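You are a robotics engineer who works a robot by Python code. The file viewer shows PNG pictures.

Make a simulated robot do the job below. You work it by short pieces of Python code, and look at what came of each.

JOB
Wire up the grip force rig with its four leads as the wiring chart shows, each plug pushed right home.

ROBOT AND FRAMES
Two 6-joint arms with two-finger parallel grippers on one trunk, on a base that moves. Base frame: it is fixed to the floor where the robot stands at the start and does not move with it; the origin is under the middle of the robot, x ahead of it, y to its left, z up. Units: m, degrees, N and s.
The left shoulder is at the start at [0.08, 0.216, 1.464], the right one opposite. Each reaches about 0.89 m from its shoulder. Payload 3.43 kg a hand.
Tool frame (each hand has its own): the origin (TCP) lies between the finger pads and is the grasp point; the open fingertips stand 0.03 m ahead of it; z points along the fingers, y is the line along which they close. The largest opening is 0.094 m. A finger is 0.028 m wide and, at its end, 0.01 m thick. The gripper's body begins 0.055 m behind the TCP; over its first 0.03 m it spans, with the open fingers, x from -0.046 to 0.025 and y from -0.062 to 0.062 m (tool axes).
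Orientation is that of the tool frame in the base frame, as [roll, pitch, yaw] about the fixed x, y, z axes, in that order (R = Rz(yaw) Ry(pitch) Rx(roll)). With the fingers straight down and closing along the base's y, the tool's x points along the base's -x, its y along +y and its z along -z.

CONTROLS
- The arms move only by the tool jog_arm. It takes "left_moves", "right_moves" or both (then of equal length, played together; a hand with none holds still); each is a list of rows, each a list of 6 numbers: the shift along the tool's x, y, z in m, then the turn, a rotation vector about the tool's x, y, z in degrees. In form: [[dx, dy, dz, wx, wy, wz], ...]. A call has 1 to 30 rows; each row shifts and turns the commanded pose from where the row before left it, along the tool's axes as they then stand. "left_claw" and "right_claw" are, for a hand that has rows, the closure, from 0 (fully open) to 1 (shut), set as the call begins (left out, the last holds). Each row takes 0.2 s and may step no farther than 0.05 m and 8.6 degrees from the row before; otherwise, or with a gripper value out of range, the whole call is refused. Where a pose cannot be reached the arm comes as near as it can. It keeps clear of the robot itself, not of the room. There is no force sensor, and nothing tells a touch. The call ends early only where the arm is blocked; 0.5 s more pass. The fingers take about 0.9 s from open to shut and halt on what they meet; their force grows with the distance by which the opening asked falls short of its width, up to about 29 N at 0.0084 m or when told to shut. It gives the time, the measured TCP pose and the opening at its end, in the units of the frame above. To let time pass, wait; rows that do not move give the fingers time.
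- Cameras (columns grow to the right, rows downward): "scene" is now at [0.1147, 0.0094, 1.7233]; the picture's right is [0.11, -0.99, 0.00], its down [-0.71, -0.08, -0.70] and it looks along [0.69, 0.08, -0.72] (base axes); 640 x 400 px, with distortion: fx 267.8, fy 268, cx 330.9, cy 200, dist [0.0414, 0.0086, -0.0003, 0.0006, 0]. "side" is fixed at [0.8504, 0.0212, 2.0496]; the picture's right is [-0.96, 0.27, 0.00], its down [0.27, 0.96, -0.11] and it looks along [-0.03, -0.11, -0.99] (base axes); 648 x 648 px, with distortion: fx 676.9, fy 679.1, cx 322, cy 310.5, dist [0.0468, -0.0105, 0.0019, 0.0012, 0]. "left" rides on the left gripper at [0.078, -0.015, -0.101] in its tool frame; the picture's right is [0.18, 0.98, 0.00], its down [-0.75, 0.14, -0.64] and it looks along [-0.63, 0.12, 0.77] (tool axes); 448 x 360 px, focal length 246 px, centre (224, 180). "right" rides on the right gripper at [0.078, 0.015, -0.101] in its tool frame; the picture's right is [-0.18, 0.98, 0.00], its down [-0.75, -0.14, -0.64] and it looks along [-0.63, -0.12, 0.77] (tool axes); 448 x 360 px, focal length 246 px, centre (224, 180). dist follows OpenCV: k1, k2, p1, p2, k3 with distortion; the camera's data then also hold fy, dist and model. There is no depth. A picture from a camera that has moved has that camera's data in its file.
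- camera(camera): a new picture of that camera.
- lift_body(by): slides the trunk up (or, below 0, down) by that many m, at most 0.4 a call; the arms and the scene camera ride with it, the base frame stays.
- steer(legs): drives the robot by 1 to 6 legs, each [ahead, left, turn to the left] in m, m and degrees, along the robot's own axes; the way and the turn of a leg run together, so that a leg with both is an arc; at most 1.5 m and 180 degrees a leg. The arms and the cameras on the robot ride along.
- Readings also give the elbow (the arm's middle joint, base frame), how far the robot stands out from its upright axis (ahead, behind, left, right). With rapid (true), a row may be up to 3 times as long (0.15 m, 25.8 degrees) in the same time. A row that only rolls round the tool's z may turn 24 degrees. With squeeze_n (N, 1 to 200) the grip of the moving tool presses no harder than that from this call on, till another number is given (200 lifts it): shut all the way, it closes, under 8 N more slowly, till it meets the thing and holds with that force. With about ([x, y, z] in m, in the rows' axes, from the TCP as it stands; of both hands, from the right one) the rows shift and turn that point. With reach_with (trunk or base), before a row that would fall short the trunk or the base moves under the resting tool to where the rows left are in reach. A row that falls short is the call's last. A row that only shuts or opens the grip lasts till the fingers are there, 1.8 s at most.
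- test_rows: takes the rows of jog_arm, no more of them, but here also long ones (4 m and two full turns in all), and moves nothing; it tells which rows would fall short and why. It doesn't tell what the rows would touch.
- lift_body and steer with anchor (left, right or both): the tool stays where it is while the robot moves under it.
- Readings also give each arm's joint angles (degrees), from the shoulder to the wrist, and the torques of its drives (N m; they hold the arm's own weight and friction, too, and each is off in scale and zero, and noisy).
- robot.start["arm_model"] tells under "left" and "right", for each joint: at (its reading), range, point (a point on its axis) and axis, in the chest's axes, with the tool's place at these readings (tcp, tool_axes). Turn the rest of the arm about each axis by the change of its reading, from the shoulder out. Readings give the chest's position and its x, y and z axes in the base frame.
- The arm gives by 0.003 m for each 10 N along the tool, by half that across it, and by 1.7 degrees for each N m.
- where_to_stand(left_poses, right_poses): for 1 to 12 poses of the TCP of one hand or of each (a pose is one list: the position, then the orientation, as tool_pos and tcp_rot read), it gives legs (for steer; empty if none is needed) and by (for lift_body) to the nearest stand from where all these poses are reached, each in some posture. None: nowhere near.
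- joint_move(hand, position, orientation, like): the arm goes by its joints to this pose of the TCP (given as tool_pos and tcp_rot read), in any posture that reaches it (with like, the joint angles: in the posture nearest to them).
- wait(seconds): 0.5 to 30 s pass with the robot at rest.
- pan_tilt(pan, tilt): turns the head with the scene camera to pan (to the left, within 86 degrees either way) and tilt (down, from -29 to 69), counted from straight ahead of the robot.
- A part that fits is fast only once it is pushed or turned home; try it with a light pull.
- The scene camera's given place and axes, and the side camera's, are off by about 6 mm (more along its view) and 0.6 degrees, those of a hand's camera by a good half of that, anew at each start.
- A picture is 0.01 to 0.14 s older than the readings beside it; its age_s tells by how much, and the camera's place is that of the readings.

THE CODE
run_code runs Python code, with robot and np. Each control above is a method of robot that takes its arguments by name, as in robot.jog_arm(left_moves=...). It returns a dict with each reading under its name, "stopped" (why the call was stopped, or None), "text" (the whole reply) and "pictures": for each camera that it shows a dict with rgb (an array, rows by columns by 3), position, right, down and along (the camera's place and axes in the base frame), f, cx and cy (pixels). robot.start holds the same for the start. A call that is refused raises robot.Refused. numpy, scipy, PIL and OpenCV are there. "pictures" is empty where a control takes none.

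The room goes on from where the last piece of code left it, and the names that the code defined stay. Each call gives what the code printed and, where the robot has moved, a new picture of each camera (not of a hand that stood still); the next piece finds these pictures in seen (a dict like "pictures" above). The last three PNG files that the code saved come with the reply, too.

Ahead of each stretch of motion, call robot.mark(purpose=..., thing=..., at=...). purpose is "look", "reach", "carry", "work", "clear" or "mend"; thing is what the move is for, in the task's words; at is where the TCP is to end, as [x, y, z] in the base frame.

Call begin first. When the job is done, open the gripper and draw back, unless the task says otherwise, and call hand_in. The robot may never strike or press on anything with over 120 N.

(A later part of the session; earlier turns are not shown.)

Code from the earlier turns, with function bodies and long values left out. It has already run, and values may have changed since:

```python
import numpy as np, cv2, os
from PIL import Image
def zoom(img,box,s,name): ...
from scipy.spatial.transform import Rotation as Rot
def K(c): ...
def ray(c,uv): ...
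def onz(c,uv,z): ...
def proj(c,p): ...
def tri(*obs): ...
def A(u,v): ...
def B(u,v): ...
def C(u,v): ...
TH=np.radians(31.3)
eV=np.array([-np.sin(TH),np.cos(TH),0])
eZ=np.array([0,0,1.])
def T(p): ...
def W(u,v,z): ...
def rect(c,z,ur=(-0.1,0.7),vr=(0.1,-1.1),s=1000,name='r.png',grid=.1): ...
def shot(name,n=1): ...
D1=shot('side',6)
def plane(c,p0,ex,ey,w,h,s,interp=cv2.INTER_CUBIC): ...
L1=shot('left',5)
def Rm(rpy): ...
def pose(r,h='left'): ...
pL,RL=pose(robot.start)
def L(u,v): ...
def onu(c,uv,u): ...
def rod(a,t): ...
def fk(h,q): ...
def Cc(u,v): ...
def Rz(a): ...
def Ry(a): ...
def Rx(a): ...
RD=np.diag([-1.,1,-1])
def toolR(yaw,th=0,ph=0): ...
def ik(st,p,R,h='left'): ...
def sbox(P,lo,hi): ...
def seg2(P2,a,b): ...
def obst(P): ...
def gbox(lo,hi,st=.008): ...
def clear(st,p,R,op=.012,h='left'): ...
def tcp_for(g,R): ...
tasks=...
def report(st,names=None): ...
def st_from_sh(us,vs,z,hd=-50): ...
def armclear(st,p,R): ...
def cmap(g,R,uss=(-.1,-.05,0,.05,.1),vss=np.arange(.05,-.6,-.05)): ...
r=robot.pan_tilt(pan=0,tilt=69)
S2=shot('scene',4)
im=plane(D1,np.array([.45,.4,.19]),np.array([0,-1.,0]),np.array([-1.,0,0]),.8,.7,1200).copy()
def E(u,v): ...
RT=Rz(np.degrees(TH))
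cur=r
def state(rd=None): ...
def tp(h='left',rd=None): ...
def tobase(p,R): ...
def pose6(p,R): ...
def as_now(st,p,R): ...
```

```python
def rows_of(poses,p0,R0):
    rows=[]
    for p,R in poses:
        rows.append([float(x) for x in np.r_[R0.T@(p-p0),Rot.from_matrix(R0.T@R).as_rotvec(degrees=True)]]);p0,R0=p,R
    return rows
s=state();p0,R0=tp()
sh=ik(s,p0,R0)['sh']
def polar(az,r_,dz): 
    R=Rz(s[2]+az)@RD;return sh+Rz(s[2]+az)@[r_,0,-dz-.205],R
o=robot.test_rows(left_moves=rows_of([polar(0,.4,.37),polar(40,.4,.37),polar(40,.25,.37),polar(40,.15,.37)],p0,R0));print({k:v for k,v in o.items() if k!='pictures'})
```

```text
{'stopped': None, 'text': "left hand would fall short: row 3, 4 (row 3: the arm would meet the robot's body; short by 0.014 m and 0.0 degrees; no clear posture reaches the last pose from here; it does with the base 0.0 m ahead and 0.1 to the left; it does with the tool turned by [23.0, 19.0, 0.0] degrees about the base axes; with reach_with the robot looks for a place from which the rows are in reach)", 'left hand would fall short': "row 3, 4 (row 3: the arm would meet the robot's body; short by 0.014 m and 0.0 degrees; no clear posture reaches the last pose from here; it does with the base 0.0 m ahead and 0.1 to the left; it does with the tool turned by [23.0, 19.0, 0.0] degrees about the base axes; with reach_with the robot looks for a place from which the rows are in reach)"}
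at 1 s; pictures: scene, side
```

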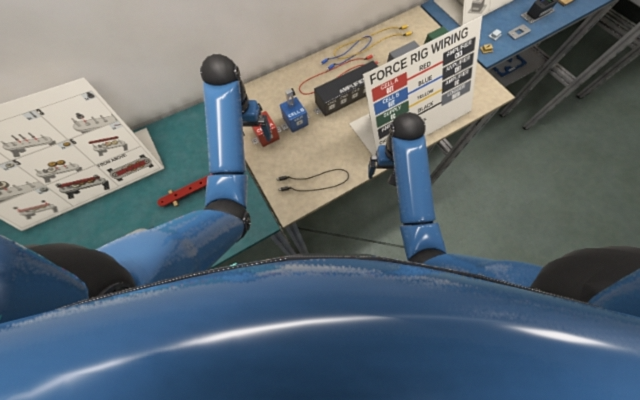

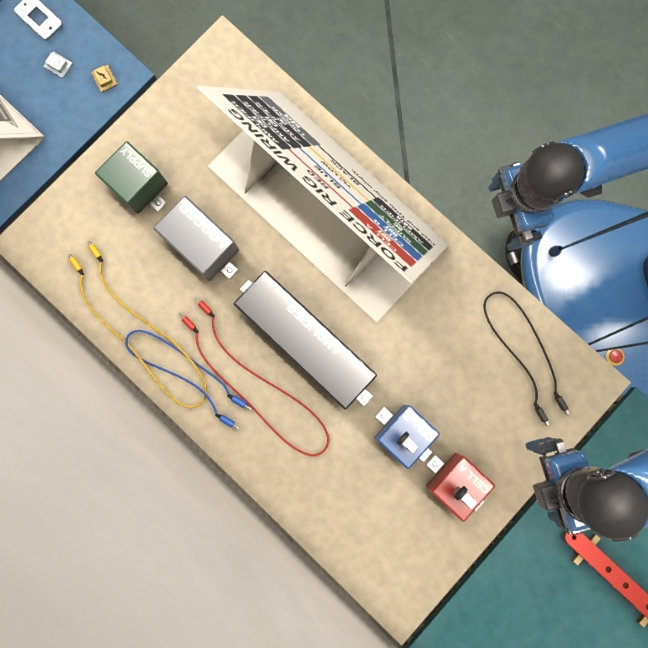

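```python
import re
def firstbad(poses):
    o=robot.test_rows(left_moves=rows_of(poses,p0,R0));t=o.get('left hand would fall short')
    if not t: return None,o['text'][:60]
    m=re.search(r'\(row (\d+): ([^;]*)',t);return int(m.group(1))-1,m.group(2)
for dz in(.37,.42):
  for az in(-60,-40,-20,0,15,30,45,60,80,95):
    rs=np.arange(.42,.05,-.015);ps=[polar(az,.45,dz)]+[polar(az,x,dz) for x in rs]
    i,why=firstbad(ps)
    print(dz,az,None if i is None else round(rs[max(i-1,0)],3),why, None if i is None else ik(s,*ps[i])['q'].round(0))
rs=np.arange(.53,.59,.003);ps=[polar(0,x,.39) for x in rs];i,why=firstbad(ps);print(rs[i],why,ik(s,*ps[i]))
```

```text
0.37 -60 0.42 the arm would meet the other arm [-60.  15.  76.   0. -91.  -0.]
0.37 -40 None every row is in reach None
0.37 -20 None every row is in reach None
0.37 0 None every row is in reach None
0.37 15 0.12 the arm would meet the robot's body [ 15. -38. 124.   0. -86.  -0.]
0.37 30 0.225 the arm would meet the robot's body [ 30. -21. 114.   0. -93.   0.]
0.37 45 0.255 the arm would meet the robot's body [ 45. -16. 111.   0. -95.   0.]
0.37 60 0.27 the arm would meet the robot's body [ 60. -14. 109.   0. -95.  -0.]
0.37 80 0.255 the arm would meet the robot's body [ 80. -16. 111.   0. -95.  -0.]
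0.37 95 0.255 the arm would meet the robot's body [ 95. -16. 111.   0. -95.   0.]
0.42 -60 0.42 the arm would meet the other arm [-60.  17.  64.   0. -81.  -0.]
0.42 -40 None every row is in reach None
0.42 -20 None every row is in reach None
0.42 0 None every row is in reach None
0.42 15 0.105 the arm would meet the robot's body [ 15. -38. 114.   0. -76.  -0.]
0.42 30 0.225 the arm would meet the robot's body [ 30. -20. 104.   0. -85.   0.]
0.42 45 0.255 the arm would meet the robot's body [ 45. -15. 101.   0. -86.   0.]
0.42 60 0.255 the arm would meet the robot's body [ 60. -15. 101.   0. -86.  -0.]
0.42 80 0.255 the arm would meet the robot's body [ 80. -15. 101.   0. -86.  -0.]
0.42 95 0.255 the arm would meet the robot's body [ 95. -15. 101.   0. -86.   0.]
0.5690000000000001 the arm is stretched {'q': array([ -0.    ,  49.7276,  12.4901,   0.    , -62.2177,   0.    ]), 'D': np.float64(0.6898267898538009), 'sh': array([-0.1801,  0.1811,  1.4646]), 'el': array([0.0767, 0.025 , 1.2586]), 'f0': array([0.0997, 0.011 , 1.2026]), 'w': array([ 0.3061, -0.1145,  1.0746])}
at 1 s; pictures: scene, side
```

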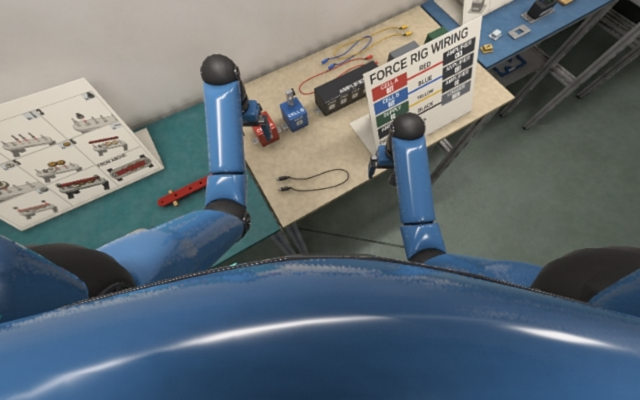

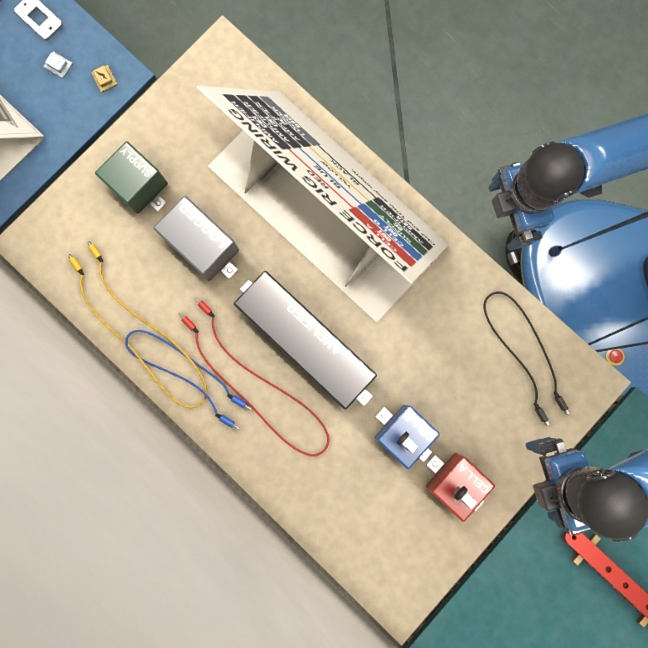

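```python
from scipy.spatial.transform import Slerp
from scipy.ndimage import gaussian_filter1d
LOG=[]
def path(p0,R0,wps,v=.2,w=38,smooth=.25,nmin=2):
    "rounded path through the waypoints, eased at both ends, one pose each 0.2 s"
    ps=[p0]+[np.array(a,float) for a,b in wps];Rs=[R0]+[b for a,b in wps]
    ts=[0]
    for i in range(1,len(ps)):
        ts.append(ts[-1]+max(np.linalg.norm(ps[i]-ps[i-1])/v,Rot.from_matrix(Rs[i-1].T@Rs[i]).magnitude()*57.3/w,1e-3))
    dt=.01;pad=int(3*smooth/dt) if smooth else 0
    t=np.clip(np.arange(-pad,int(ts[-1]/dt)+pad+2)*dt,0,ts[-1])
    Pp=np.stack([np.interp(t,ts,np.array(ps)[:,i]) for i in range(3)],1)
    Q=Slerp(ts,Rot.from_matrix(Rs))(t).as_quat()
    for i in range(1,len(Q)):
        if Q[i]@Q[i-1]<0:Q[i]*=-1
    if smooth:
        Pp=gaussian_filter1d(Pp,smooth/2/dt,axis=0,mode='nearest');Q=gaussian_filter1d(Q,smooth/2/dt,axis=0,mode='nearest')
    a=pad-int(smooth*.8/dt);b=len(t)-1-a
    n=max(nmin,int(np.ceil((b-a)*dt/.2)));idx=np.linspace(a,b,n+1)[1:].round().astype(int)
    out=[(Pp[i],Rot.from_quat(Q[i]).as_matrix()) for i in idx];out[-1]=(ps[-1],Rs[-1]);return out
def worst(poses,st=None,op=.03,skip=(),top=4):
    st=st or state();best={};qs=[];Ds=[]
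    for i,(p,R) in enumerate(poses):
        k,c=clear(st,p,R,op);qs.append(k['q']);Ds.append(k['D'])
        for d,n,o in c:
            if (n,o) not in skip and d<best.get((n,o),(9,))[0]:best[(n,o)]=(d,i)
    qs=np.array(qs)
    print('n',len(poses),'Dmax %.3f'%max(Ds),'qmin',qs.min(0).round(0),'qmax',qs.max(0).round(0))
    print('  ',[(n,o,d,i) for (n,o),(d,i) in sorted(best.items(),key=lambda x:x[1][0])[:top]])
def show(h='left'):
    p,R=tp(h);print('t',cur['t'],'stopped',cur['stopped'],'tcp',p,'tipdir',-R[:,0],'z',R[:,2],'open',cur[h+'_opening'],'q',cur[h+'_joint angles'],'st',np.array(state()))
def claw(op): return float(np.clip(1-op/.094,0,1))
def legs_to(pts):
    s=list(state()[:3]);legs=[]
    for q in pts:
        d=(Rz(-s[2])@[q[0]-s[0],q[1]-s[1],0])[:2];a=np.radians(q[2]-s[2])
        if abs(a)>1e-4: d=np.linalg.solve(np.array([[np.sin(a),np.cos(a)-1],[1-np.cos(a),np.sin(a)]])/a,d)
        legs.append([float(d[0]),float(d[1]),float(np.degrees(a))]);s=list(q)
    return legs
s=state();pr,Rr=tp('right');shr=ik(s,pr,Rr,'right')['sh']
wps=[(shr+Rz(-a)@(pr-shr),Rz(-a)@Rr) for a in np.linspace(0,90,10)[1:]]
ps=path(pr,Rr,wps,v=.24,w=40)
rr=rows_of(ps,pr,Rr);print(len(rr),robot.test_rows(right_moves=rr)['text'])
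robot.mark(purpose='clear',thing='idle right hand out of the way of the wiring chart',at=[float(x) for x in W(*ps[-1][0])])
cur=robot.jog_arm(right_moves=rr,left_moves=[[0]*6]*len(rr),left_claw=claw(.03))
show();show('right');print(cur['stands out'])
pl,Rl=tp()
for b in[(-.35,-.1),(-.345,-.225),(-.3,-.3),(-.25,-.37)]:
    worst([(pl+[b[0]-s[0],b[1]-s[1],0],Rl)],(b[0],b[1],s[2],s[3]))
```

```text
15 every row is in reach
t 4.7 stopped None tcp [ 0.2389 -0.0431  1.031 ] tipdir [ 0.8545 -0.5195 -0.0017] z [-0.0015  0.0009 -1.    ] open 0.03 q [3.1, 22.0, 0.0, 92.0, 0.1, -114.0, -3.1] st [ -0.3601   0.0381 -31.3      1.4646]
t 4.7 stopped None tcp [-0.5654 -0.5407  0.9617] tipdir [-0.5195 -0.8545  0.0017] z [-0.0054  0.0012 -1.    ] open 0.094 q [83.3, 6.0, 0.0, 101.7, -0.2, -107.6, 6.7] st [ -0.3601   0.0381 -31.3      1.4646]
[0.601, 0.332, 0.304, 0.648]
n 1 Dmax 0.528 qmin [   3.   22.   92.   -0. -114.   -3.] qmax [   3.   22.   92.   -0. -114.   -3.]
   [('finger', 'bar', 0.0656, 0), ('finger', 'box', 0.0862, 0), ('body', 'bar', 0.0908, 0), ('block', 'bar', 0.0992, 0)]
n 1 Dmax 0.528 qmin [   3.   22.   92.   -0. -114.   -3.] qmax [   3.   22.   92.   -0. -114.   -3.]
   [('body', 'chart', 0.0445, 0), ('finger', 'bar', 0.0653, 0), ('wrist', 'chart', 0.0716, 0), ('cam', 'chart', 0.0727, 0)]
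n 1 Dmax 0.528 qmin [   3.   22.   92.   -0. -114.   -3.] qmax [   3.   22.   92.   -0. -114.   -3.]
   [('cam', 'chart', 0.0311, 0), ('body', 'chart', 0.0558, 0), ('fore', 'chart', 0.0604, 0), ('wrist', 'chart', 0.0744, 0)]
n 1 Dmax 0.528 qmin [   3.   22.   92.   -0. -114.   -3.] qmax [   3.   22.   92.   -0. -114.   -3.]
   [('fore', 'chart', 0.0131, 0), ('cam', 'chart', 0.0541, 0), ('finger', 'box', 0.08, 0), ('upper', 'chart', 0.0838, 0)]
at 5 s; pictures: scene, right, left, side
```

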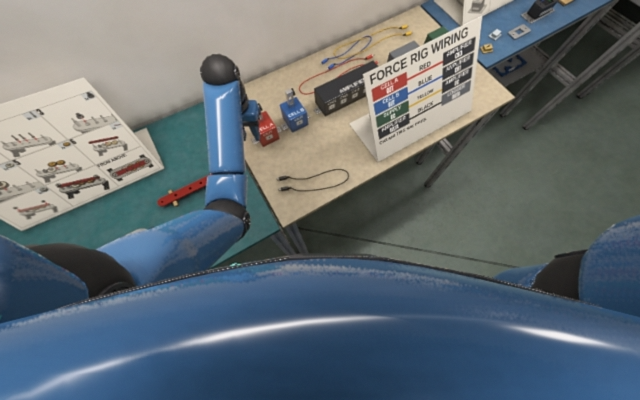

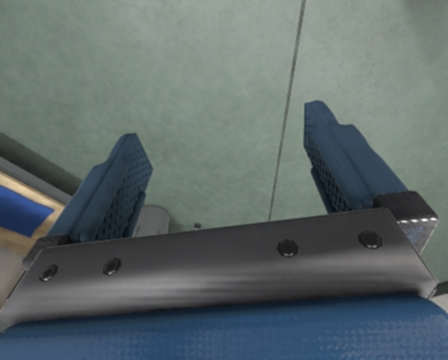

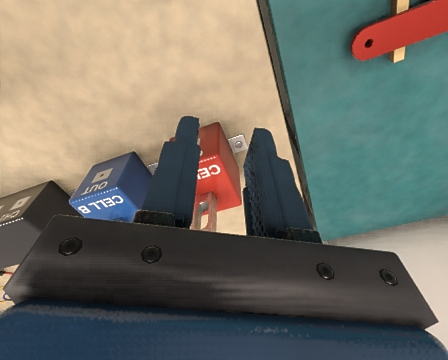

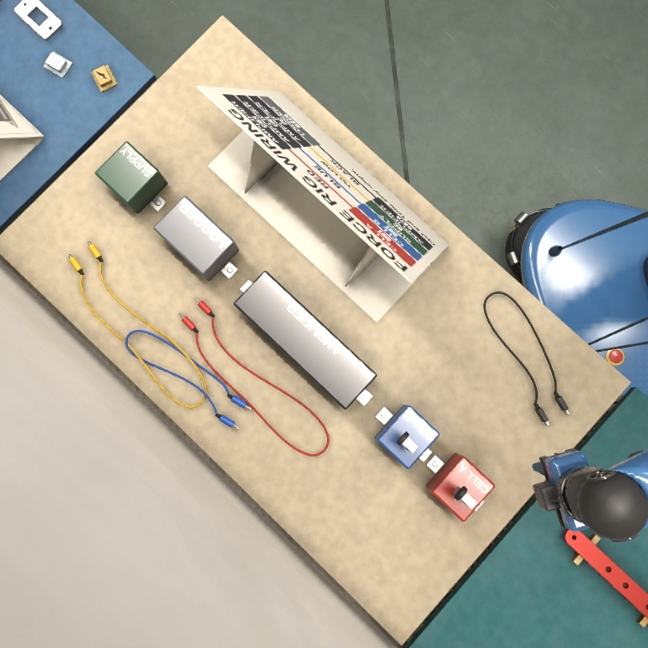

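```python
R2=shot('right',3);L2=shot('left',5);D2=shot('side',3)
for uv in[(0,132),(80,180),(60,205),(0,160),(165,210),(197,226),(440,5),(440,290)]:
    print(uv,[T(onz(R2,uv,z))[:2].round(2).tolist() for z in(0,.3,.6,.85)])
zoom(R2['rgb'],(0,100,260,300),4,'a.png')
zoom(L2['rgb'],(0,100,330,300),4,'b.png')
zoom(D2['rgb'],(480,170,648,400),5,'c.png')
```

```text
(0, 132) [[-1.72, -0.2], [-1.38, -0.28], [-1.04, -0.36], [-0.75, -0.42]]
(80, 180) [[-1.72, -0.6], [-1.38, -0.57], [-1.04, -0.54], [-0.75, -0.51]]
(60, 205) [[-2.0, -0.62], [-1.58, -0.58], [-1.16, -0.54], [-0.81, -0.51]]
(0, 160) [[-1.9, -0.25], [-1.51, -0.32], [-1.12, -0.38], [-0.79, -0.44]]
(165, 210) [[-1.55, -1.08], [-1.26, -0.91], [-0.96, -0.74], [-0.72, -0.6]]
(197, 226) [[-1.51, -1.32], [-1.23, -1.09], [-0.95, -0.85], [-0.71, -0.65]]
(440, 5) [[-0.0, -1.05], [-0.15, -0.89], [-0.29, -0.73], [-0.41, -0.6]]
(440, 290) [[-0.52, -3.39], [-0.52, -2.57], [-0.52, -1.75], [-0.51, -1.06]]
at 5 s; pictures: a.png, b.png, c.png
```

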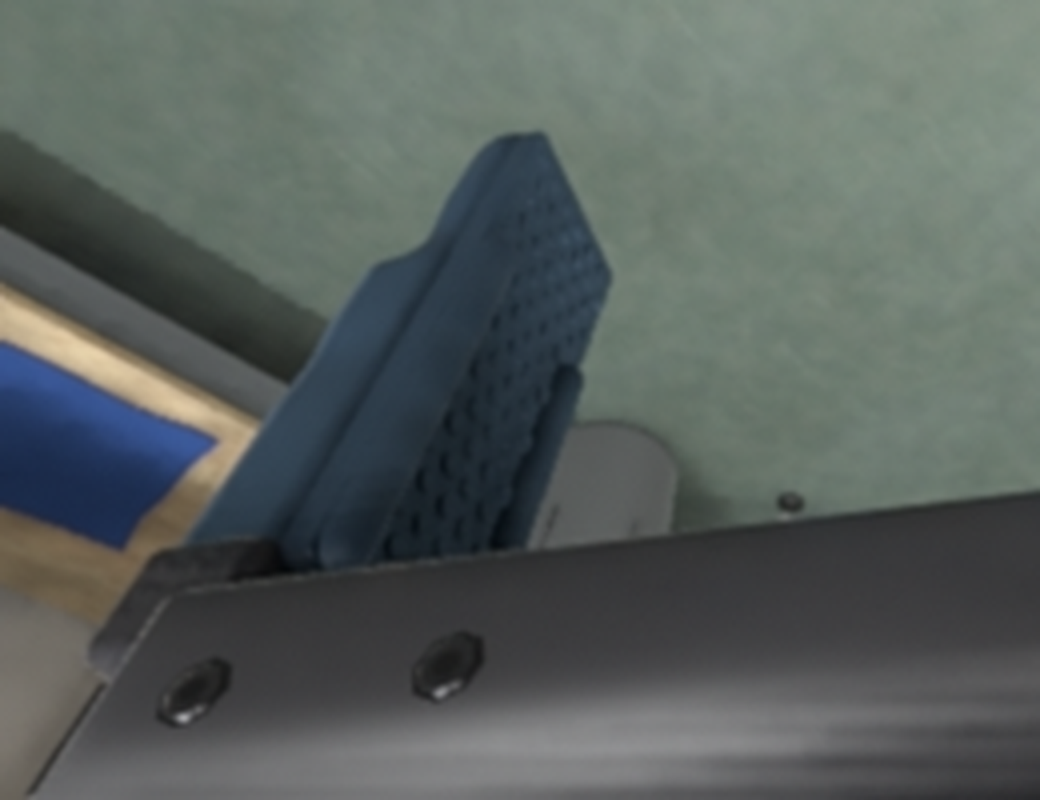

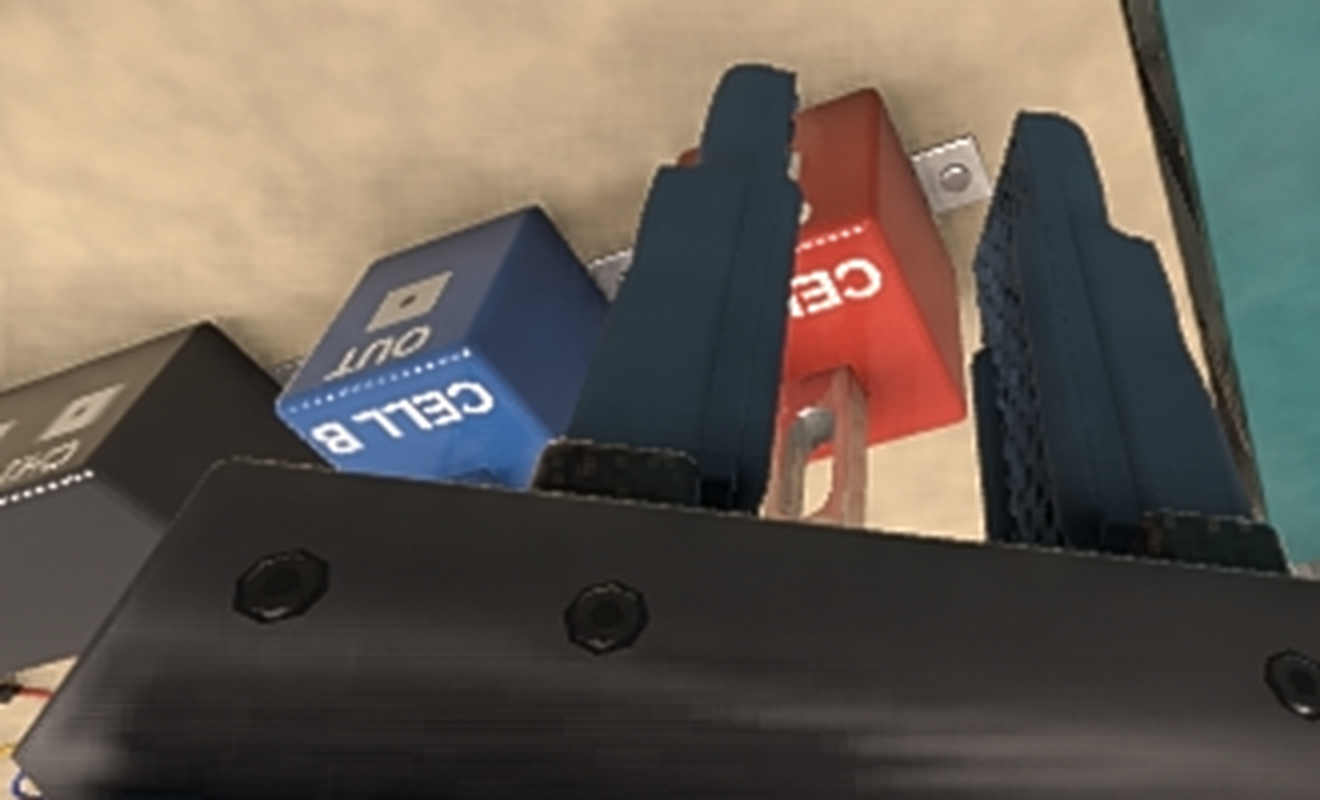

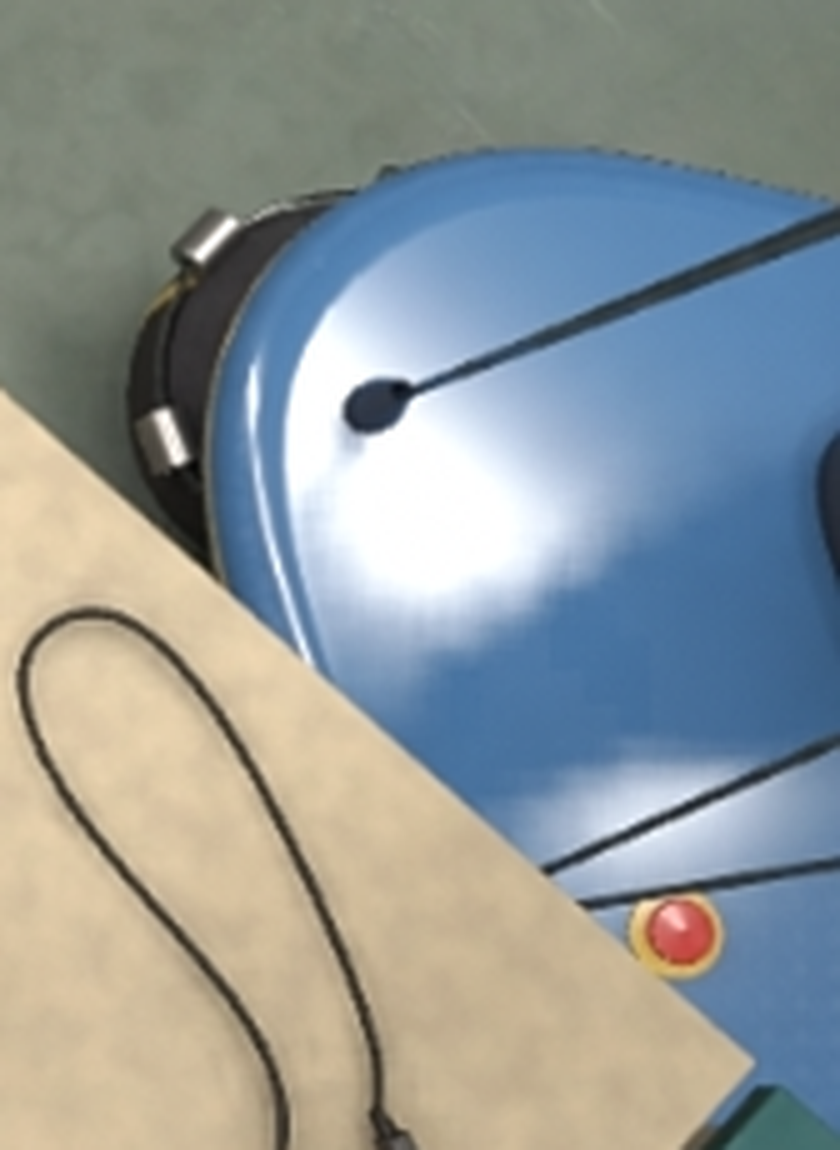

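```python
CT=dict(pos=RL.T@(L1['position']-pL),right=RL.T@L1['right'],down=RL.T@L1['down'],along=RL.T@L1['along'])
def camT(p,R,ct=None):
    ct=ct or CT
    return dict(position=p+R@ct['pos'],right=R@ct['right'],down=R@ct['down'],along=R@ct['along'],f=ct.get('f',246.4),cx=224.,cy=180.)
SV=[-.111,-.229,-.363,-.414,-.465,-.516,-.567,-.70,-.75,-.884]
for b in[(-.35,-.15),(-.345,-.19),(-.345,-.225),(-.345,-.25)]:
    c=camT(pl+[b[0]-s[0],b[1]-s[1],0],Rl);print(b,proj(c,[(.297,v,.883) for v in SV]).round(0).astype(int).tolist())
```

```text
(-0.35, -0.15) [[356, 81], [242, 120], [137, 156], [103, 168], [71, 179], [41, 189], [13, 199], [-52, 221], [-73, 229], [-126, 247]]
(-0.345, -0.19) [[401, 60], [277, 104], [164, 143], [127, 156], [93, 168], [61, 179], [32, 189], [-37, 213], [-59, 221], [-114, 240]]
(-0.345, -0.225) [[443, 46], [311, 92], [191, 133], [152, 147], [116, 160], [83, 171], [52, 182], [-20, 207], [-44, 215], [-101, 235]]
(-0.345, -0.25) [[475, 34], [336, 83], [211, 126], [171, 141], [133, 154], [99, 166], [67, 177], [-7, 203], [-32, 211], [-91, 232]]
at 5 s; pictures: none, as the robot has not moved
```

```python
robot.mark(purpose='reach',thing='blue lead',at=[float(x) for x in W(.254,-.272,1.031)])
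cur=robot.steer(legs=legs_to([(-.345,-.19,-31.3)]));show()
L3=shot('left',6);D3=shot('side',4);S3=shot('scene',4);rd3=cur
zoom(L3['rgb'],(0,60,330,280),4,'a.png')
zoom(D3['rgb'],(440,40,648,330),4,'b.png')
```

```text
t 7.0 stopped None tcp [ 0.2544 -0.2711  1.0296] tipdir [ 0.8545 -0.5195 -0.0017] z [-0.0015  0.0009 -1.    ] open 0.03 q [3.1, 22.0, 0.0, 92.0, 0.1, -114.0, -3.1] st [ -0.3452  -0.1892 -31.3115   1.4635]
at 7 s; pictures: scene, right, left, side, a.png, b.png
```

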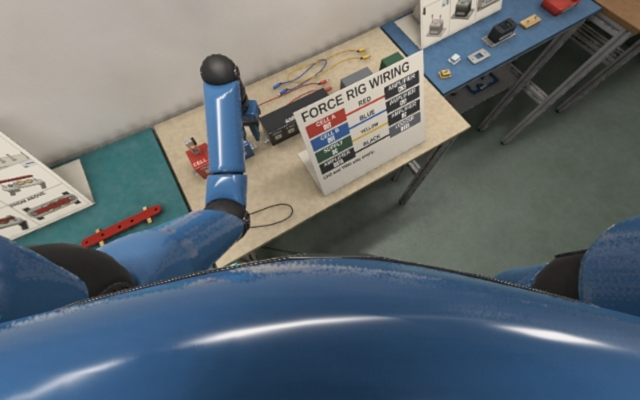

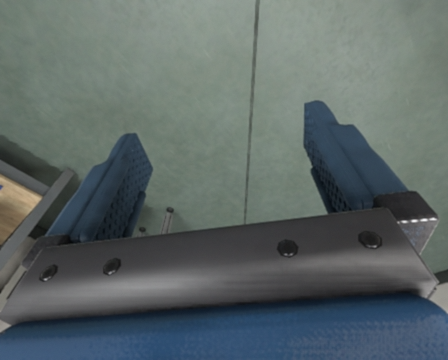

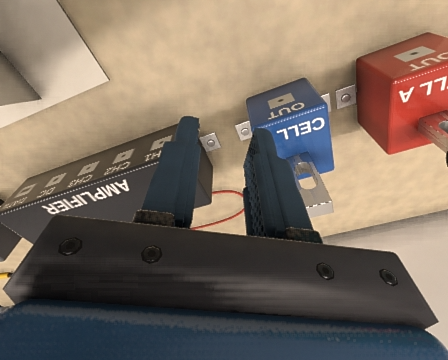

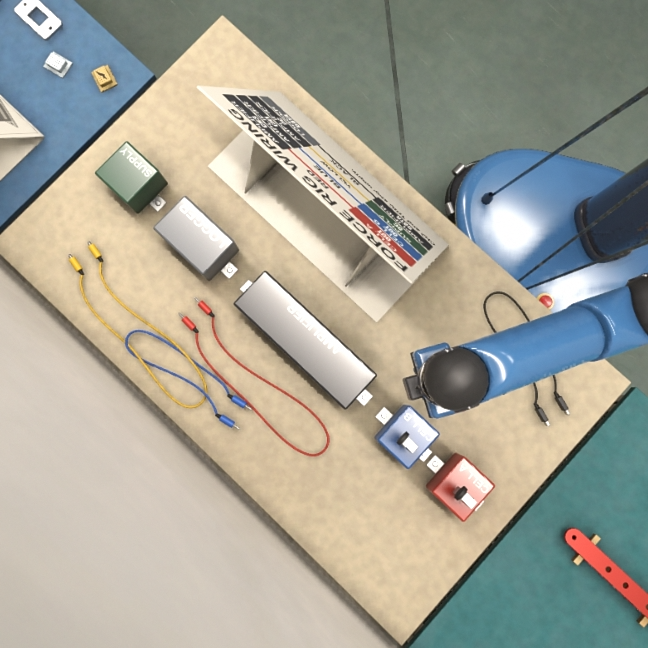

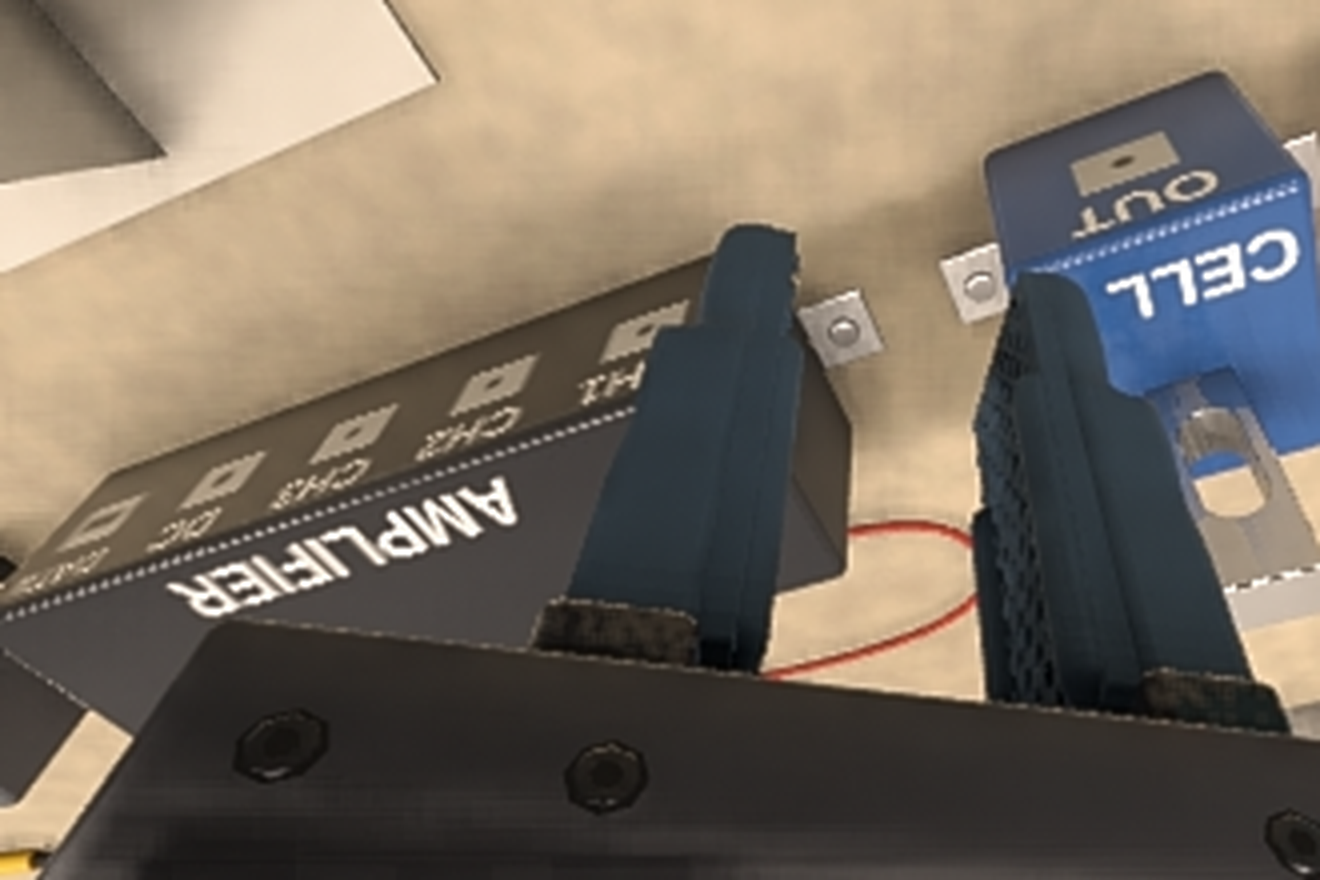

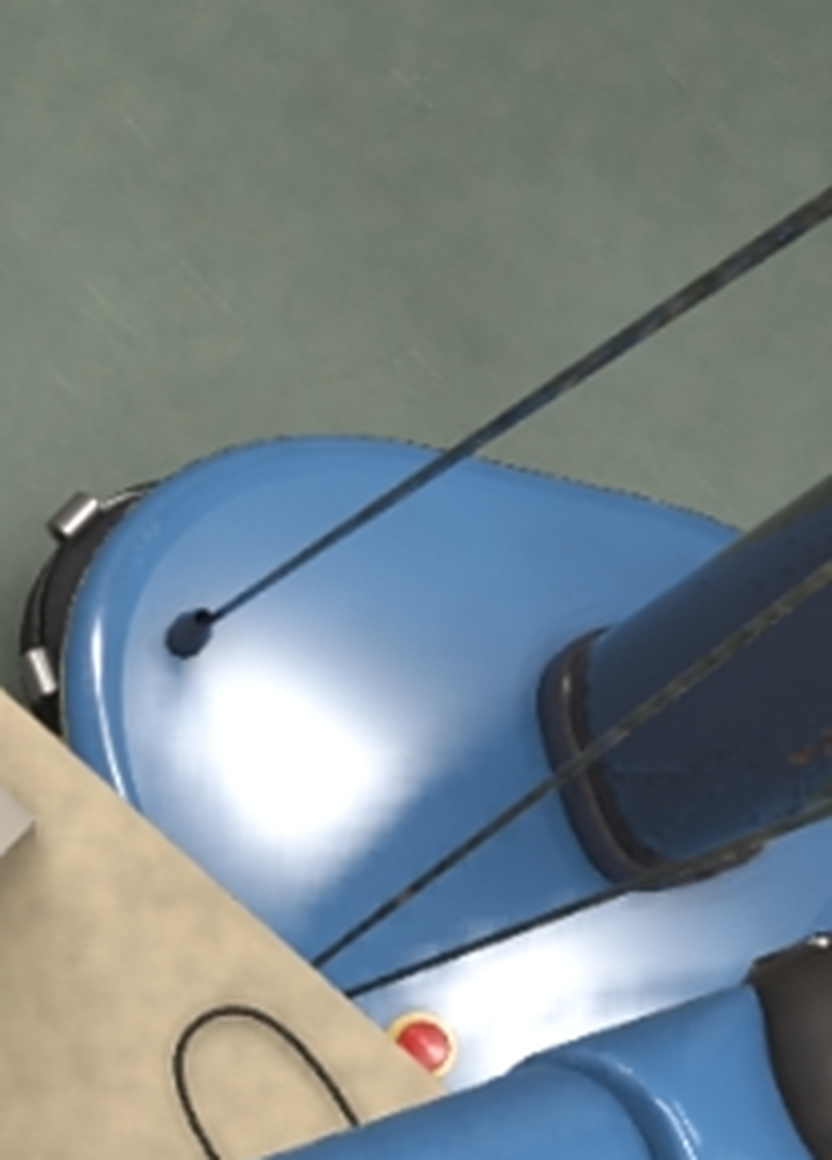

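```python
def Z3(u,v): return (u/4-.375,60+v/4-.375)
def Z2(u,v): return (u/4-.375,100+v/4-.375)
pB,e=tri((L2,Z2(409,300)),(L3,Z3(1123,162)));print('B',T(pB),e)
pA,e=tri((L1,L(501,327)),(L3,(417.5,52)));print('A',T(pA),e)
a=plane(L3,W(.297,-.32,.93),-eV,-eZ,.29,.095,4500)
p0_=W(0.188,-0.385,1.114);ey=W(0.036,0,.85)-W(0.188,0,1.114);ey/=np.linalg.norm(ey)
b=plane(S3,p0_-.01*ey,-eV,ey,.45,.28,2900)
Image.fromarray(np.vstack([a[:,:1300],b[:,:1300]])).save('a.png')
def torobot(rd,o,d):
    c=np.array(rd['chest position']);c[2]=0;Ax=np.array(rd['chest axes']);return Ax@(o-c),Ax@d
def Q2(u,v): return (480+u/5-.4,170+v/5-.4)
def Q3(u,v): return (440+u/4-.375,40+v/4-.375)
rods={'right':([(415,389),(835,214)],[(215,617),(828,202)]),'mid':([(548,869),(835,745)],[(318,964),(828,577)]),'left':([(585,906),(835,866)],[(352,993),(700,862)])}
for n,(a,b) in rods.items():
    pl_=[]
    for c,rd,f,pp in((D2,robot.start,Q2,a),(D3,rd3,Q3,b)):
        rs=[torobot(rd,*ray(c,f(*x))) for x in pp];nn=np.cross(rs[0][1],rs[1][1]);pl_.append((nn,nn@rs[0][0],rs))
    for i in(0,1):
        nn,dd,_=pl_[1-i]
        print(n,[(o+d*(dd-nn@o)/(nn@d)).round(3).tolist() for o,d in pl_[i][2]])
for n,a,b in(('dot',(372,408),(186,635)),('estop',(680,932),(425,1045)),('roller',(205,240),(74,516)),('roller2',(162,437),(38,672))):
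    Am=np.zeros((3,3));bb=np.zeros(3)
    for o,d in(torobot(robot.start,*ray(D2,Q2(*a))),torobot(rd3,*ray(D3,Q3(*b)))):
        M=np.eye(3)-np.outer(d,d);Am+=M;bb+=M@o
    print(n,np.linalg.solve(Am,bb))
for uv in[(540,690),(600,870),(590,700),(625,850)]:
    o,d=torobot(rd3,*ray(D3,Q3(*uv)));print(uv,[(o+d*(z-o[2])/d[2])[:2].round(3).tolist() for z in(.3,.35,.4)])
```

```text
B [ 0.2899 -0.2251  0.8926] [0.0004, 0.0004]
A [ 0.2886 -0.1037  0.8949] [0.0005, 0.0005]
right [[0.141, -0.164, 0.287], [0.07, -0.156, 0.6]]
right [[0.141, -0.164, 0.287], [0.01, -0.149, 0.865]]
mid [[0.192, 0.09, 0.385], [0.152, 0.063, 0.616]]
mid [[0.186, 0.087, 0.414], [0.098, 0.026, 0.926]]
left [[0.19, 0.111, 0.41], [0.153, 0.113, 0.584]]
left [[0.183, 0.111, 0.446], [0.113, 0.115, 0.769]]
dot [ 0.1536 -0.1635  0.2568]
estop [0.0805 0.1453 0.2455]
roller [ 0.1675 -0.2955  0.1341]
roller2 [ 0.2247 -0.1926  0.1311]
(540, 690) [[-0.044, -0.056], [-0.022, -0.049], [-0.0, -0.041]]
(600, 870) [[-0.044, 0.068], [-0.022, 0.072], [-0.001, 0.076]]
(590, 700) [[-0.073, -0.041], [-0.05, -0.034], [-0.028, -0.027]]
(625, 850) [[-0.064, 0.06], [-0.041, 0.064], [-0.019, 0.068]]
at 7 s; pictures: a.png
```

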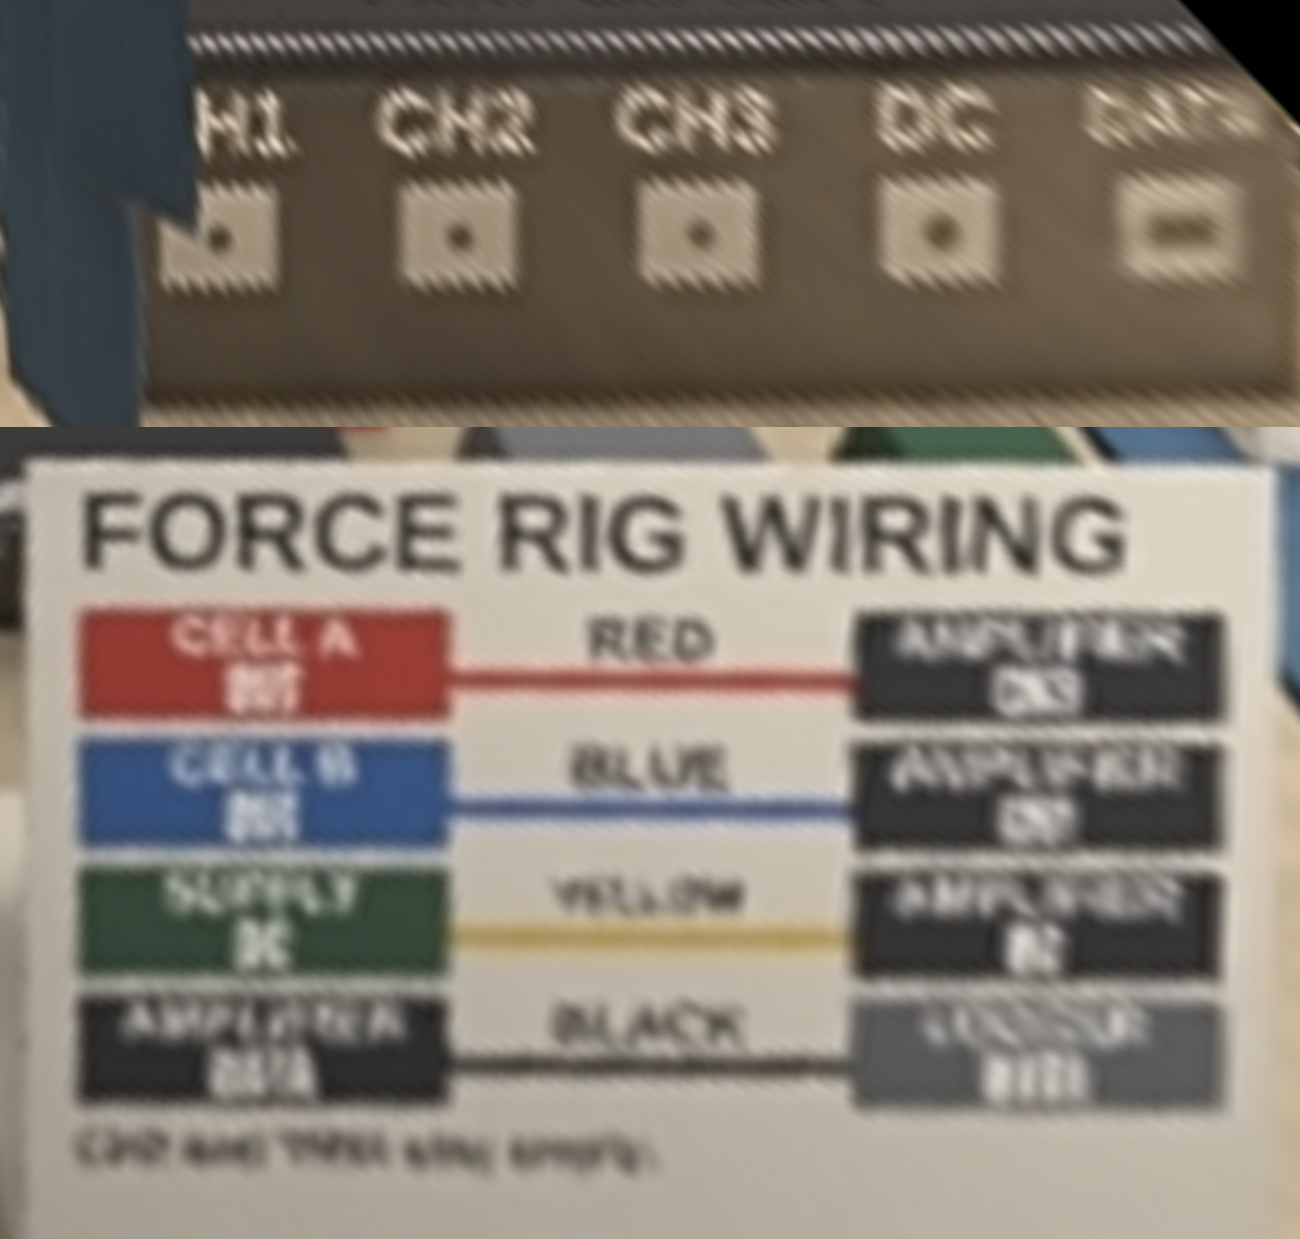

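```python
s=state();p0,R0=tp()
def rob(x,y,z,R=RD): return np.array([s[0],s[1],0])+Rz(s[2])@[x,y,0]+[0,0,z],Rz(s[2])@R
def probe(ps):
    i,why=firstbad(ps)
    if i is None: return why
    p=Rz(-s[2])@(ps[i][0]-[s[0],s[1],0]);return p.round(3),why,ik(s,*ps[i])['q'].round(0)
for y in(.114,.06,0.):
  for z in(.66,.75,.85):
    ps=[rob(.45,.22,.9),rob(.33,y,z)]+[rob(x,y,z) for x in np.arange(.31,-.1,-.02)]
    print(y,z,probe(ps))
# fingers pointing inward at the trunk
for z in(.8,.9,1.):
  for x in (.1,.04):
    Rr_=Rx(-50)@RD
    ps=[rob(.45,.3,.85),rob(.25,.3,.8,Rr_),rob(x,.28,z,Rr_)]+[rob(x,y,z,Rr_) for y in np.arange(.26,-.06,-.02)]
    print('side',x,z,probe(ps))
```

```text
0.114 0.66 (array([0.19 , 0.114, 0.66 ]), "the arm would meet the robot's body", array([-43., -16.,  64.,   0., -48.,  43.]))
0.114 0.75 (array([0.19 , 0.114, 0.75 ]), "the arm would meet the robot's body", array([-43., -26.,  91.,   0., -65.,  43.]))
0.114 0.85 (array([0.19 , 0.114, 0.85 ]), "the arm would meet the robot's body", array([-43., -32., 114.,   0., -82.,  43.]))
0.06 0.66 (array([0.19, 0.06, 0.66]), "the arm would meet the robot's body", array([-55., -10.,  59.,   0., -49.,  55.]))
0.06 0.75 (array([0.19, 0.06, 0.75]), "the arm would meet the robot's body", array([-55., -20.,  88.,   0., -68.,  55.]))
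0.06 0.85 (array([0.19, 0.06, 0.85]), "the arm would meet the robot's body", array([-55., -25., 110.,   0., -85.,  55.]))
0.0 0.66 (array([ 0.19, -0.  ,  0.66]), "the arm would meet the robot's body", array([-63.,  -2.,  51.,   0., -49.,  63.]))
0.0 0.75 (array([ 0.19, -0.  ,  0.75]), "the arm would meet the robot's body", array([-63., -12.,  82.,   0., -69.,  63.]))
0.0 0.85 (array([ 0.19, -0.  ,  0.85]), "the arm would meet the robot's body", array([-63., -17., 105.,   0., -87.,  63.]))
side 0.1 0.8 (array([0.1 , 0.26, 0.8 ]), "the arm would meet the robot's body", array([  84.,  -16.,   80.,    5., -114.,  -84.]))
side 0.04 0.8 (array([0.04, 0.28, 0.8 ]), "the arm would meet the robot's body", array([ 100.,  -13.,   78.,   -8., -114., -100.]))
side 0.1 0.9 (array([0.1 , 0.28, 0.9 ]), 'joint 5 at its end (1 is at the shoulder)', array([  85.,  -20.,  102.,    5., -132.,  -83.]))
side 0.04 0.9 (array([0.04, 0.28, 0.9 ]), 'joint 5 at its end (1 is at the shoulder)', array([ 100.,  -19.,  102.,  -10., -132., -104.]))
side 0.1 1.0 (array([0.1 , 0.28, 1.  ]), 'joint 5 at its end (1 is at the shoulder)', array([  85.,  -21.,  121.,    8., -150.,  -80.]))
side 0.04 1.0 (array([0.04, 0.28, 1.  ]), 'joint 5 at its end (1 is at the shoulder)', array([ 100.,  -21.,  121.,  -15., -149., -110.]))
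at 7 s; pictures: scene, side
```

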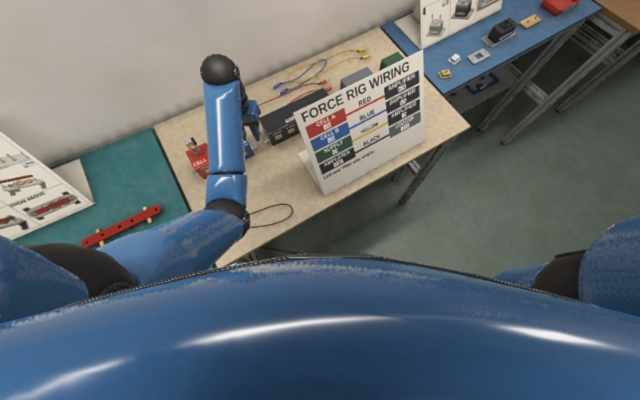

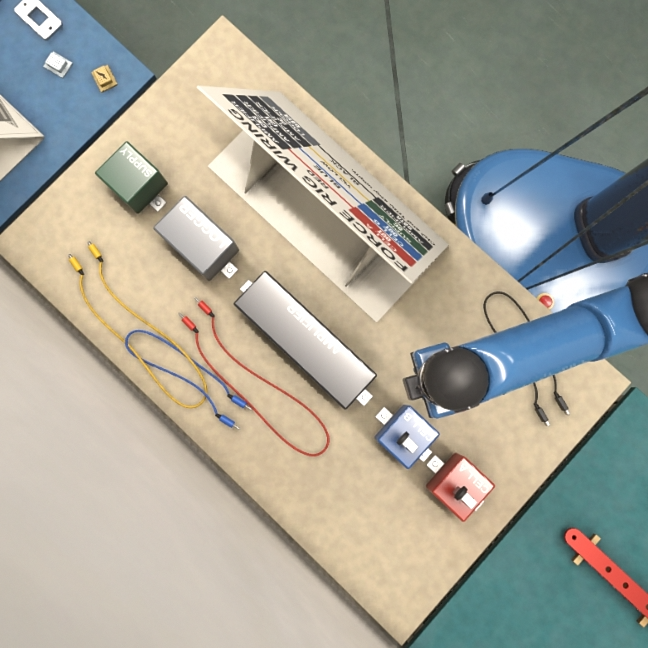

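```python
for yaw in(90,-90,-170):
  for y in(.114,0.):
    for z in(.66,.8):
        Rr_=Rz(yaw)@RD
        ps=[rob(.45,.22,.9),rob(.33,y,z,Rz(yaw/2)@RD),rob(.33,y,z,Rr_)]+[rob(x,y,z,Rr_) for x in np.arange(.25,-.0,-.01)]
        print(yaw,y,z,probe(ps))
for y in(.114,.06,0.):
  for z in(.7,.8):
    Rr_=Ry(35)@RD
    ps=[rob(.45,.22,.9),rob(.3,y,z,Rr_)]+[rob(x,y,z,Rr_) for x in np.arange(.2,-.08,-.01)]
    print('back',y,z,Rr_[:,2],probe(ps))
```

```text
90 0.114 0.66 (array([0.13 , 0.114, 0.66 ]), "the arm would meet the robot's body", array([-64., -20.,  67.,   0., -46., 154.]))
90 0.114 0.8 (array([0.13 , 0.114, 0.8  ]), "the arm would meet the robot's body", array([-64., -34., 105.,   0., -71., 154.]))
90 0.0 0.66 (array([0.19, 0.  , 0.66]), "the arm would meet the robot's body", array([-63.,  -2.,  51.,   0., -49., 153.]))
90 0.0 0.8 (array([0.19, 0.  , 0.8 ]), "the arm would meet the robot's body", array([-63., -16.,  94.,   0., -79., 153.]))
-90 0.114 0.66 (array([0.13 , 0.114, 0.66 ]), "the arm would meet the robot's body", array([-64., -20.,  67.,   0., -46., -26.]))
-90 0.114 0.8 (array([0.13 , 0.114, 0.8  ]), "the arm would meet the robot's body", array([-64., -34., 105.,   0., -71., -26.]))
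-90 0.0 0.66 (array([0.19, 0.  , 0.66]), "the arm would meet the robot's body", array([-63.,  -2.,  51.,   0., -49., -27.]))
-90 0.0 0.8 (array([0.19, 0.  , 0.8 ]), "the arm would meet the robot's body", array([-63., -16.,  94.,   0., -79., -27.]))
-170 0.114 0.66 (array([0.13 , 0.114, 0.66 ]), "the arm would meet the robot's body", array([ -64.,  -20.,   67.,    0.,  -46., -106.]))
-170 0.114 0.8 (array([0.13 , 0.114, 0.8  ]), "the arm would meet the robot's body", array([ -64.,  -34.,  105.,    0.,  -71., -106.]))
-170 0.0 0.66 (array([0.19, 0.  , 0.66]), "the arm would meet the robot's body", array([ -63.,   -2.,   51.,    0.,  -49., -107.]))
-170 0.0 0.8 (array([0.19, 0.  , 0.8 ]), "the arm would meet the robot's body", array([ -63.,  -16.,   94.,    0.,  -79., -107.]))
Traceback (most recent call last):
  File "code22", line 12, in <module>
    print('back',y,z,Rr_[:,2],probe(ps))
                              ~~~~~^^^^
  File "code21", line 5, in probe
    i,why=firstbad(ps)
          ~~~~~~~~^^^^
  File "code15", line 4, in firstbad
    o=robot.test_rows(left_moves=rows_of(poses,p0,R0));t=o.get('left hand would fall short')
Refused: the rows must be a list of 1 to 30 entries
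at 7 s; pictures: scene, side
```

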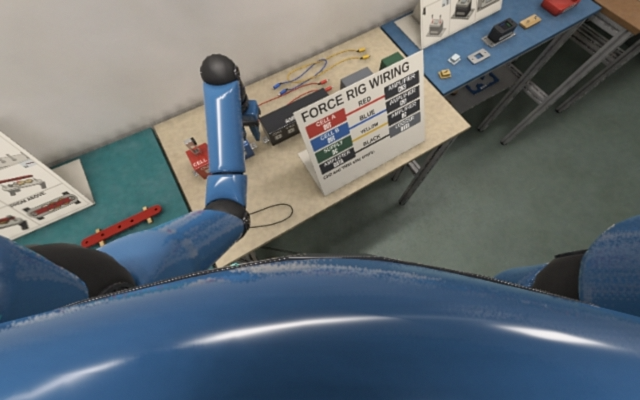

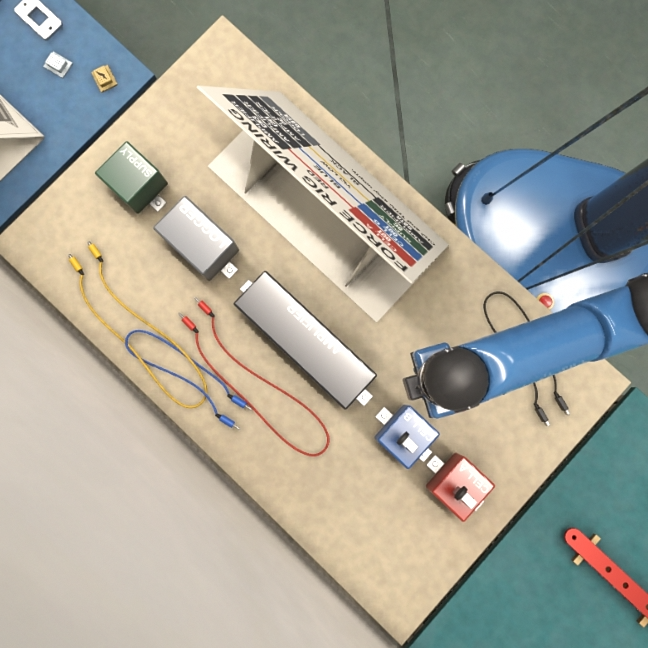

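```python
Rr_=Rz(180)@Rz(0)@Ry(-45)@RD@Rz(180)@Rz(180)
Rr_=Ry(45)@RD@Rz(90)
print(Rr_)
for z in(.7,.8,.9,.97):
  for y in(.16,.13,.1,.06,0.):
    xs=np.arange(.17,-.1,-.01)
    ps=[rob(.35,.2,.85,Ry(20)@RD@Rz(45)),rob(.2,y,z,Rr_)]+[rob(x,y,z,Rr_) for x in xs]
    print('back',z,y,probe(ps))
```

```text
[[-0.      0.7071 -0.7071]
 [ 1.      0.      0.    ]
 [ 0.     -0.7071 -0.7071]]
back 0.7 0.16 (array([-0.09,  0.16,  0.7 ]), 'joint 1 at its end (1 is at the shoulder)', array([-114.,  -23.,   62.,   71.,  -43.,  -33.]))
back 0.7 0.13 (array([0.08, 0.13, 0.7 ]), "the arm would meet the robot's body", array([-31., -10.,  53.,  21., -85., -69.]))
back 0.7 0.1 (array([0.13, 0.1 , 0.7 ]), "the arm would meet the robot's body", array([-31.,  -0.,  44.,  21., -85., -69.]))
back 0.7 0.06 (array([0.2 , 0.06, 0.7 ]), 'the arm is stretched', array([-30.,  21.,  12.,  22., -75., -73.]))
back 0.7 0.0 (array([ 0.2, -0. ,  0.7]), 'the arm is stretched', array([-39.,  23.,  12.,  27., -75., -68.]))
back 0.8 0.16 (array([-0.09,  0.16,  0.8 ]), 'joint 1 at its end (1 is at the shoulder)', array([-114.,  -36.,   93.,   56.,  -51.,  -11.]))
back 0.8 0.13 (array([0.08, 0.13, 0.8 ]), "the arm would meet the robot's body", array([ -31.,  -22.,   87.,   22., -104.,  -62.]))
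back 0.8 0.1 (array([0.13, 0.1 , 0.8 ]), "the arm would meet the robot's body", array([ -31.,  -14.,   81.,   22., -107.,  -61.]))
back 0.8 0.06 (array([0.13, 0.06, 0.8 ]), "the arm would meet the robot's body", array([ -39.,  -11.,   78.,   27., -104.,  -54.]))
back 0.8 0.0 (array([ 0.13, -0.  ,  0.8 ]), "the arm would meet the robot's body", array([ -48.,   -4.,   72.,   32., -100.,  -46.]))
back 0.9 0.16 (array([0.2 , 0.16, 0.9 ]), 'joint 5 at its end (1 is at the shoulder)', array([ -12.,  -13.,   99.,   11., -130.,  -74.]))
back 0.9 0.13 (array([0.2 , 0.13, 0.9 ]), 'joint 5 at its end (1 is at the shoulder)', array([ -18.,  -12.,   98.,   16., -129.,  -67.]))
back 0.9 0.1 (array([0.2, 0.1, 0.9]), 'joint 5 at its end (1 is at the shoulder)', array([ -24.,  -10.,   97.,   21., -127.,  -60.]))
back 0.9 0.06 (array([0.2 , 0.06, 0.9 ]), 'joint 5 at its end (1 is at the shoulder)', array([ -30.,   -7.,   94.,   26., -125.,  -52.]))
back 0.9 0.0 (array([ 0.2, -0. ,  0.9]), 'joint 5 at its end (1 is at the shoulder)', array([ -39.,   -2.,   88.,   31., -120.,  -43.]))
back 0.97 0.16 (array([0.2 , 0.16, 0.97]), 'joint 5 at its end (1 is at the shoulder)', array([ -12.,  -13.,  112.,   14., -142.,  -71.]))
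back 0.97 0.13 (array([0.2 , 0.13, 0.97]), 'joint 5 at its end (1 is at the shoulder)', array([ -18.,  -12.,  111.,   20., -141.,  -61.]))
back 0.97 0.1 (array([0.2 , 0.1 , 0.97]), 'joint 5 at its end (1 is at the shoulder)', array([ -24.,  -11.,  110.,   25., -139.,  -53.]))
back 0.97 0.06 (array([0.2 , 0.06, 0.97]), 'joint 5 at its end (1 is at the shoulder)', array([ -30.,   -8.,  107.,   31., -136.,  -44.]))
back 0.97 0.0 (array([ 0.2 , -0.  ,  0.97]), 'joint 5 at its end (1 is at the shoulder)', array([ -39.,   -2.,  102.,   36., -131.,  -34.]))
at 7 s; pictures: scene, side
```

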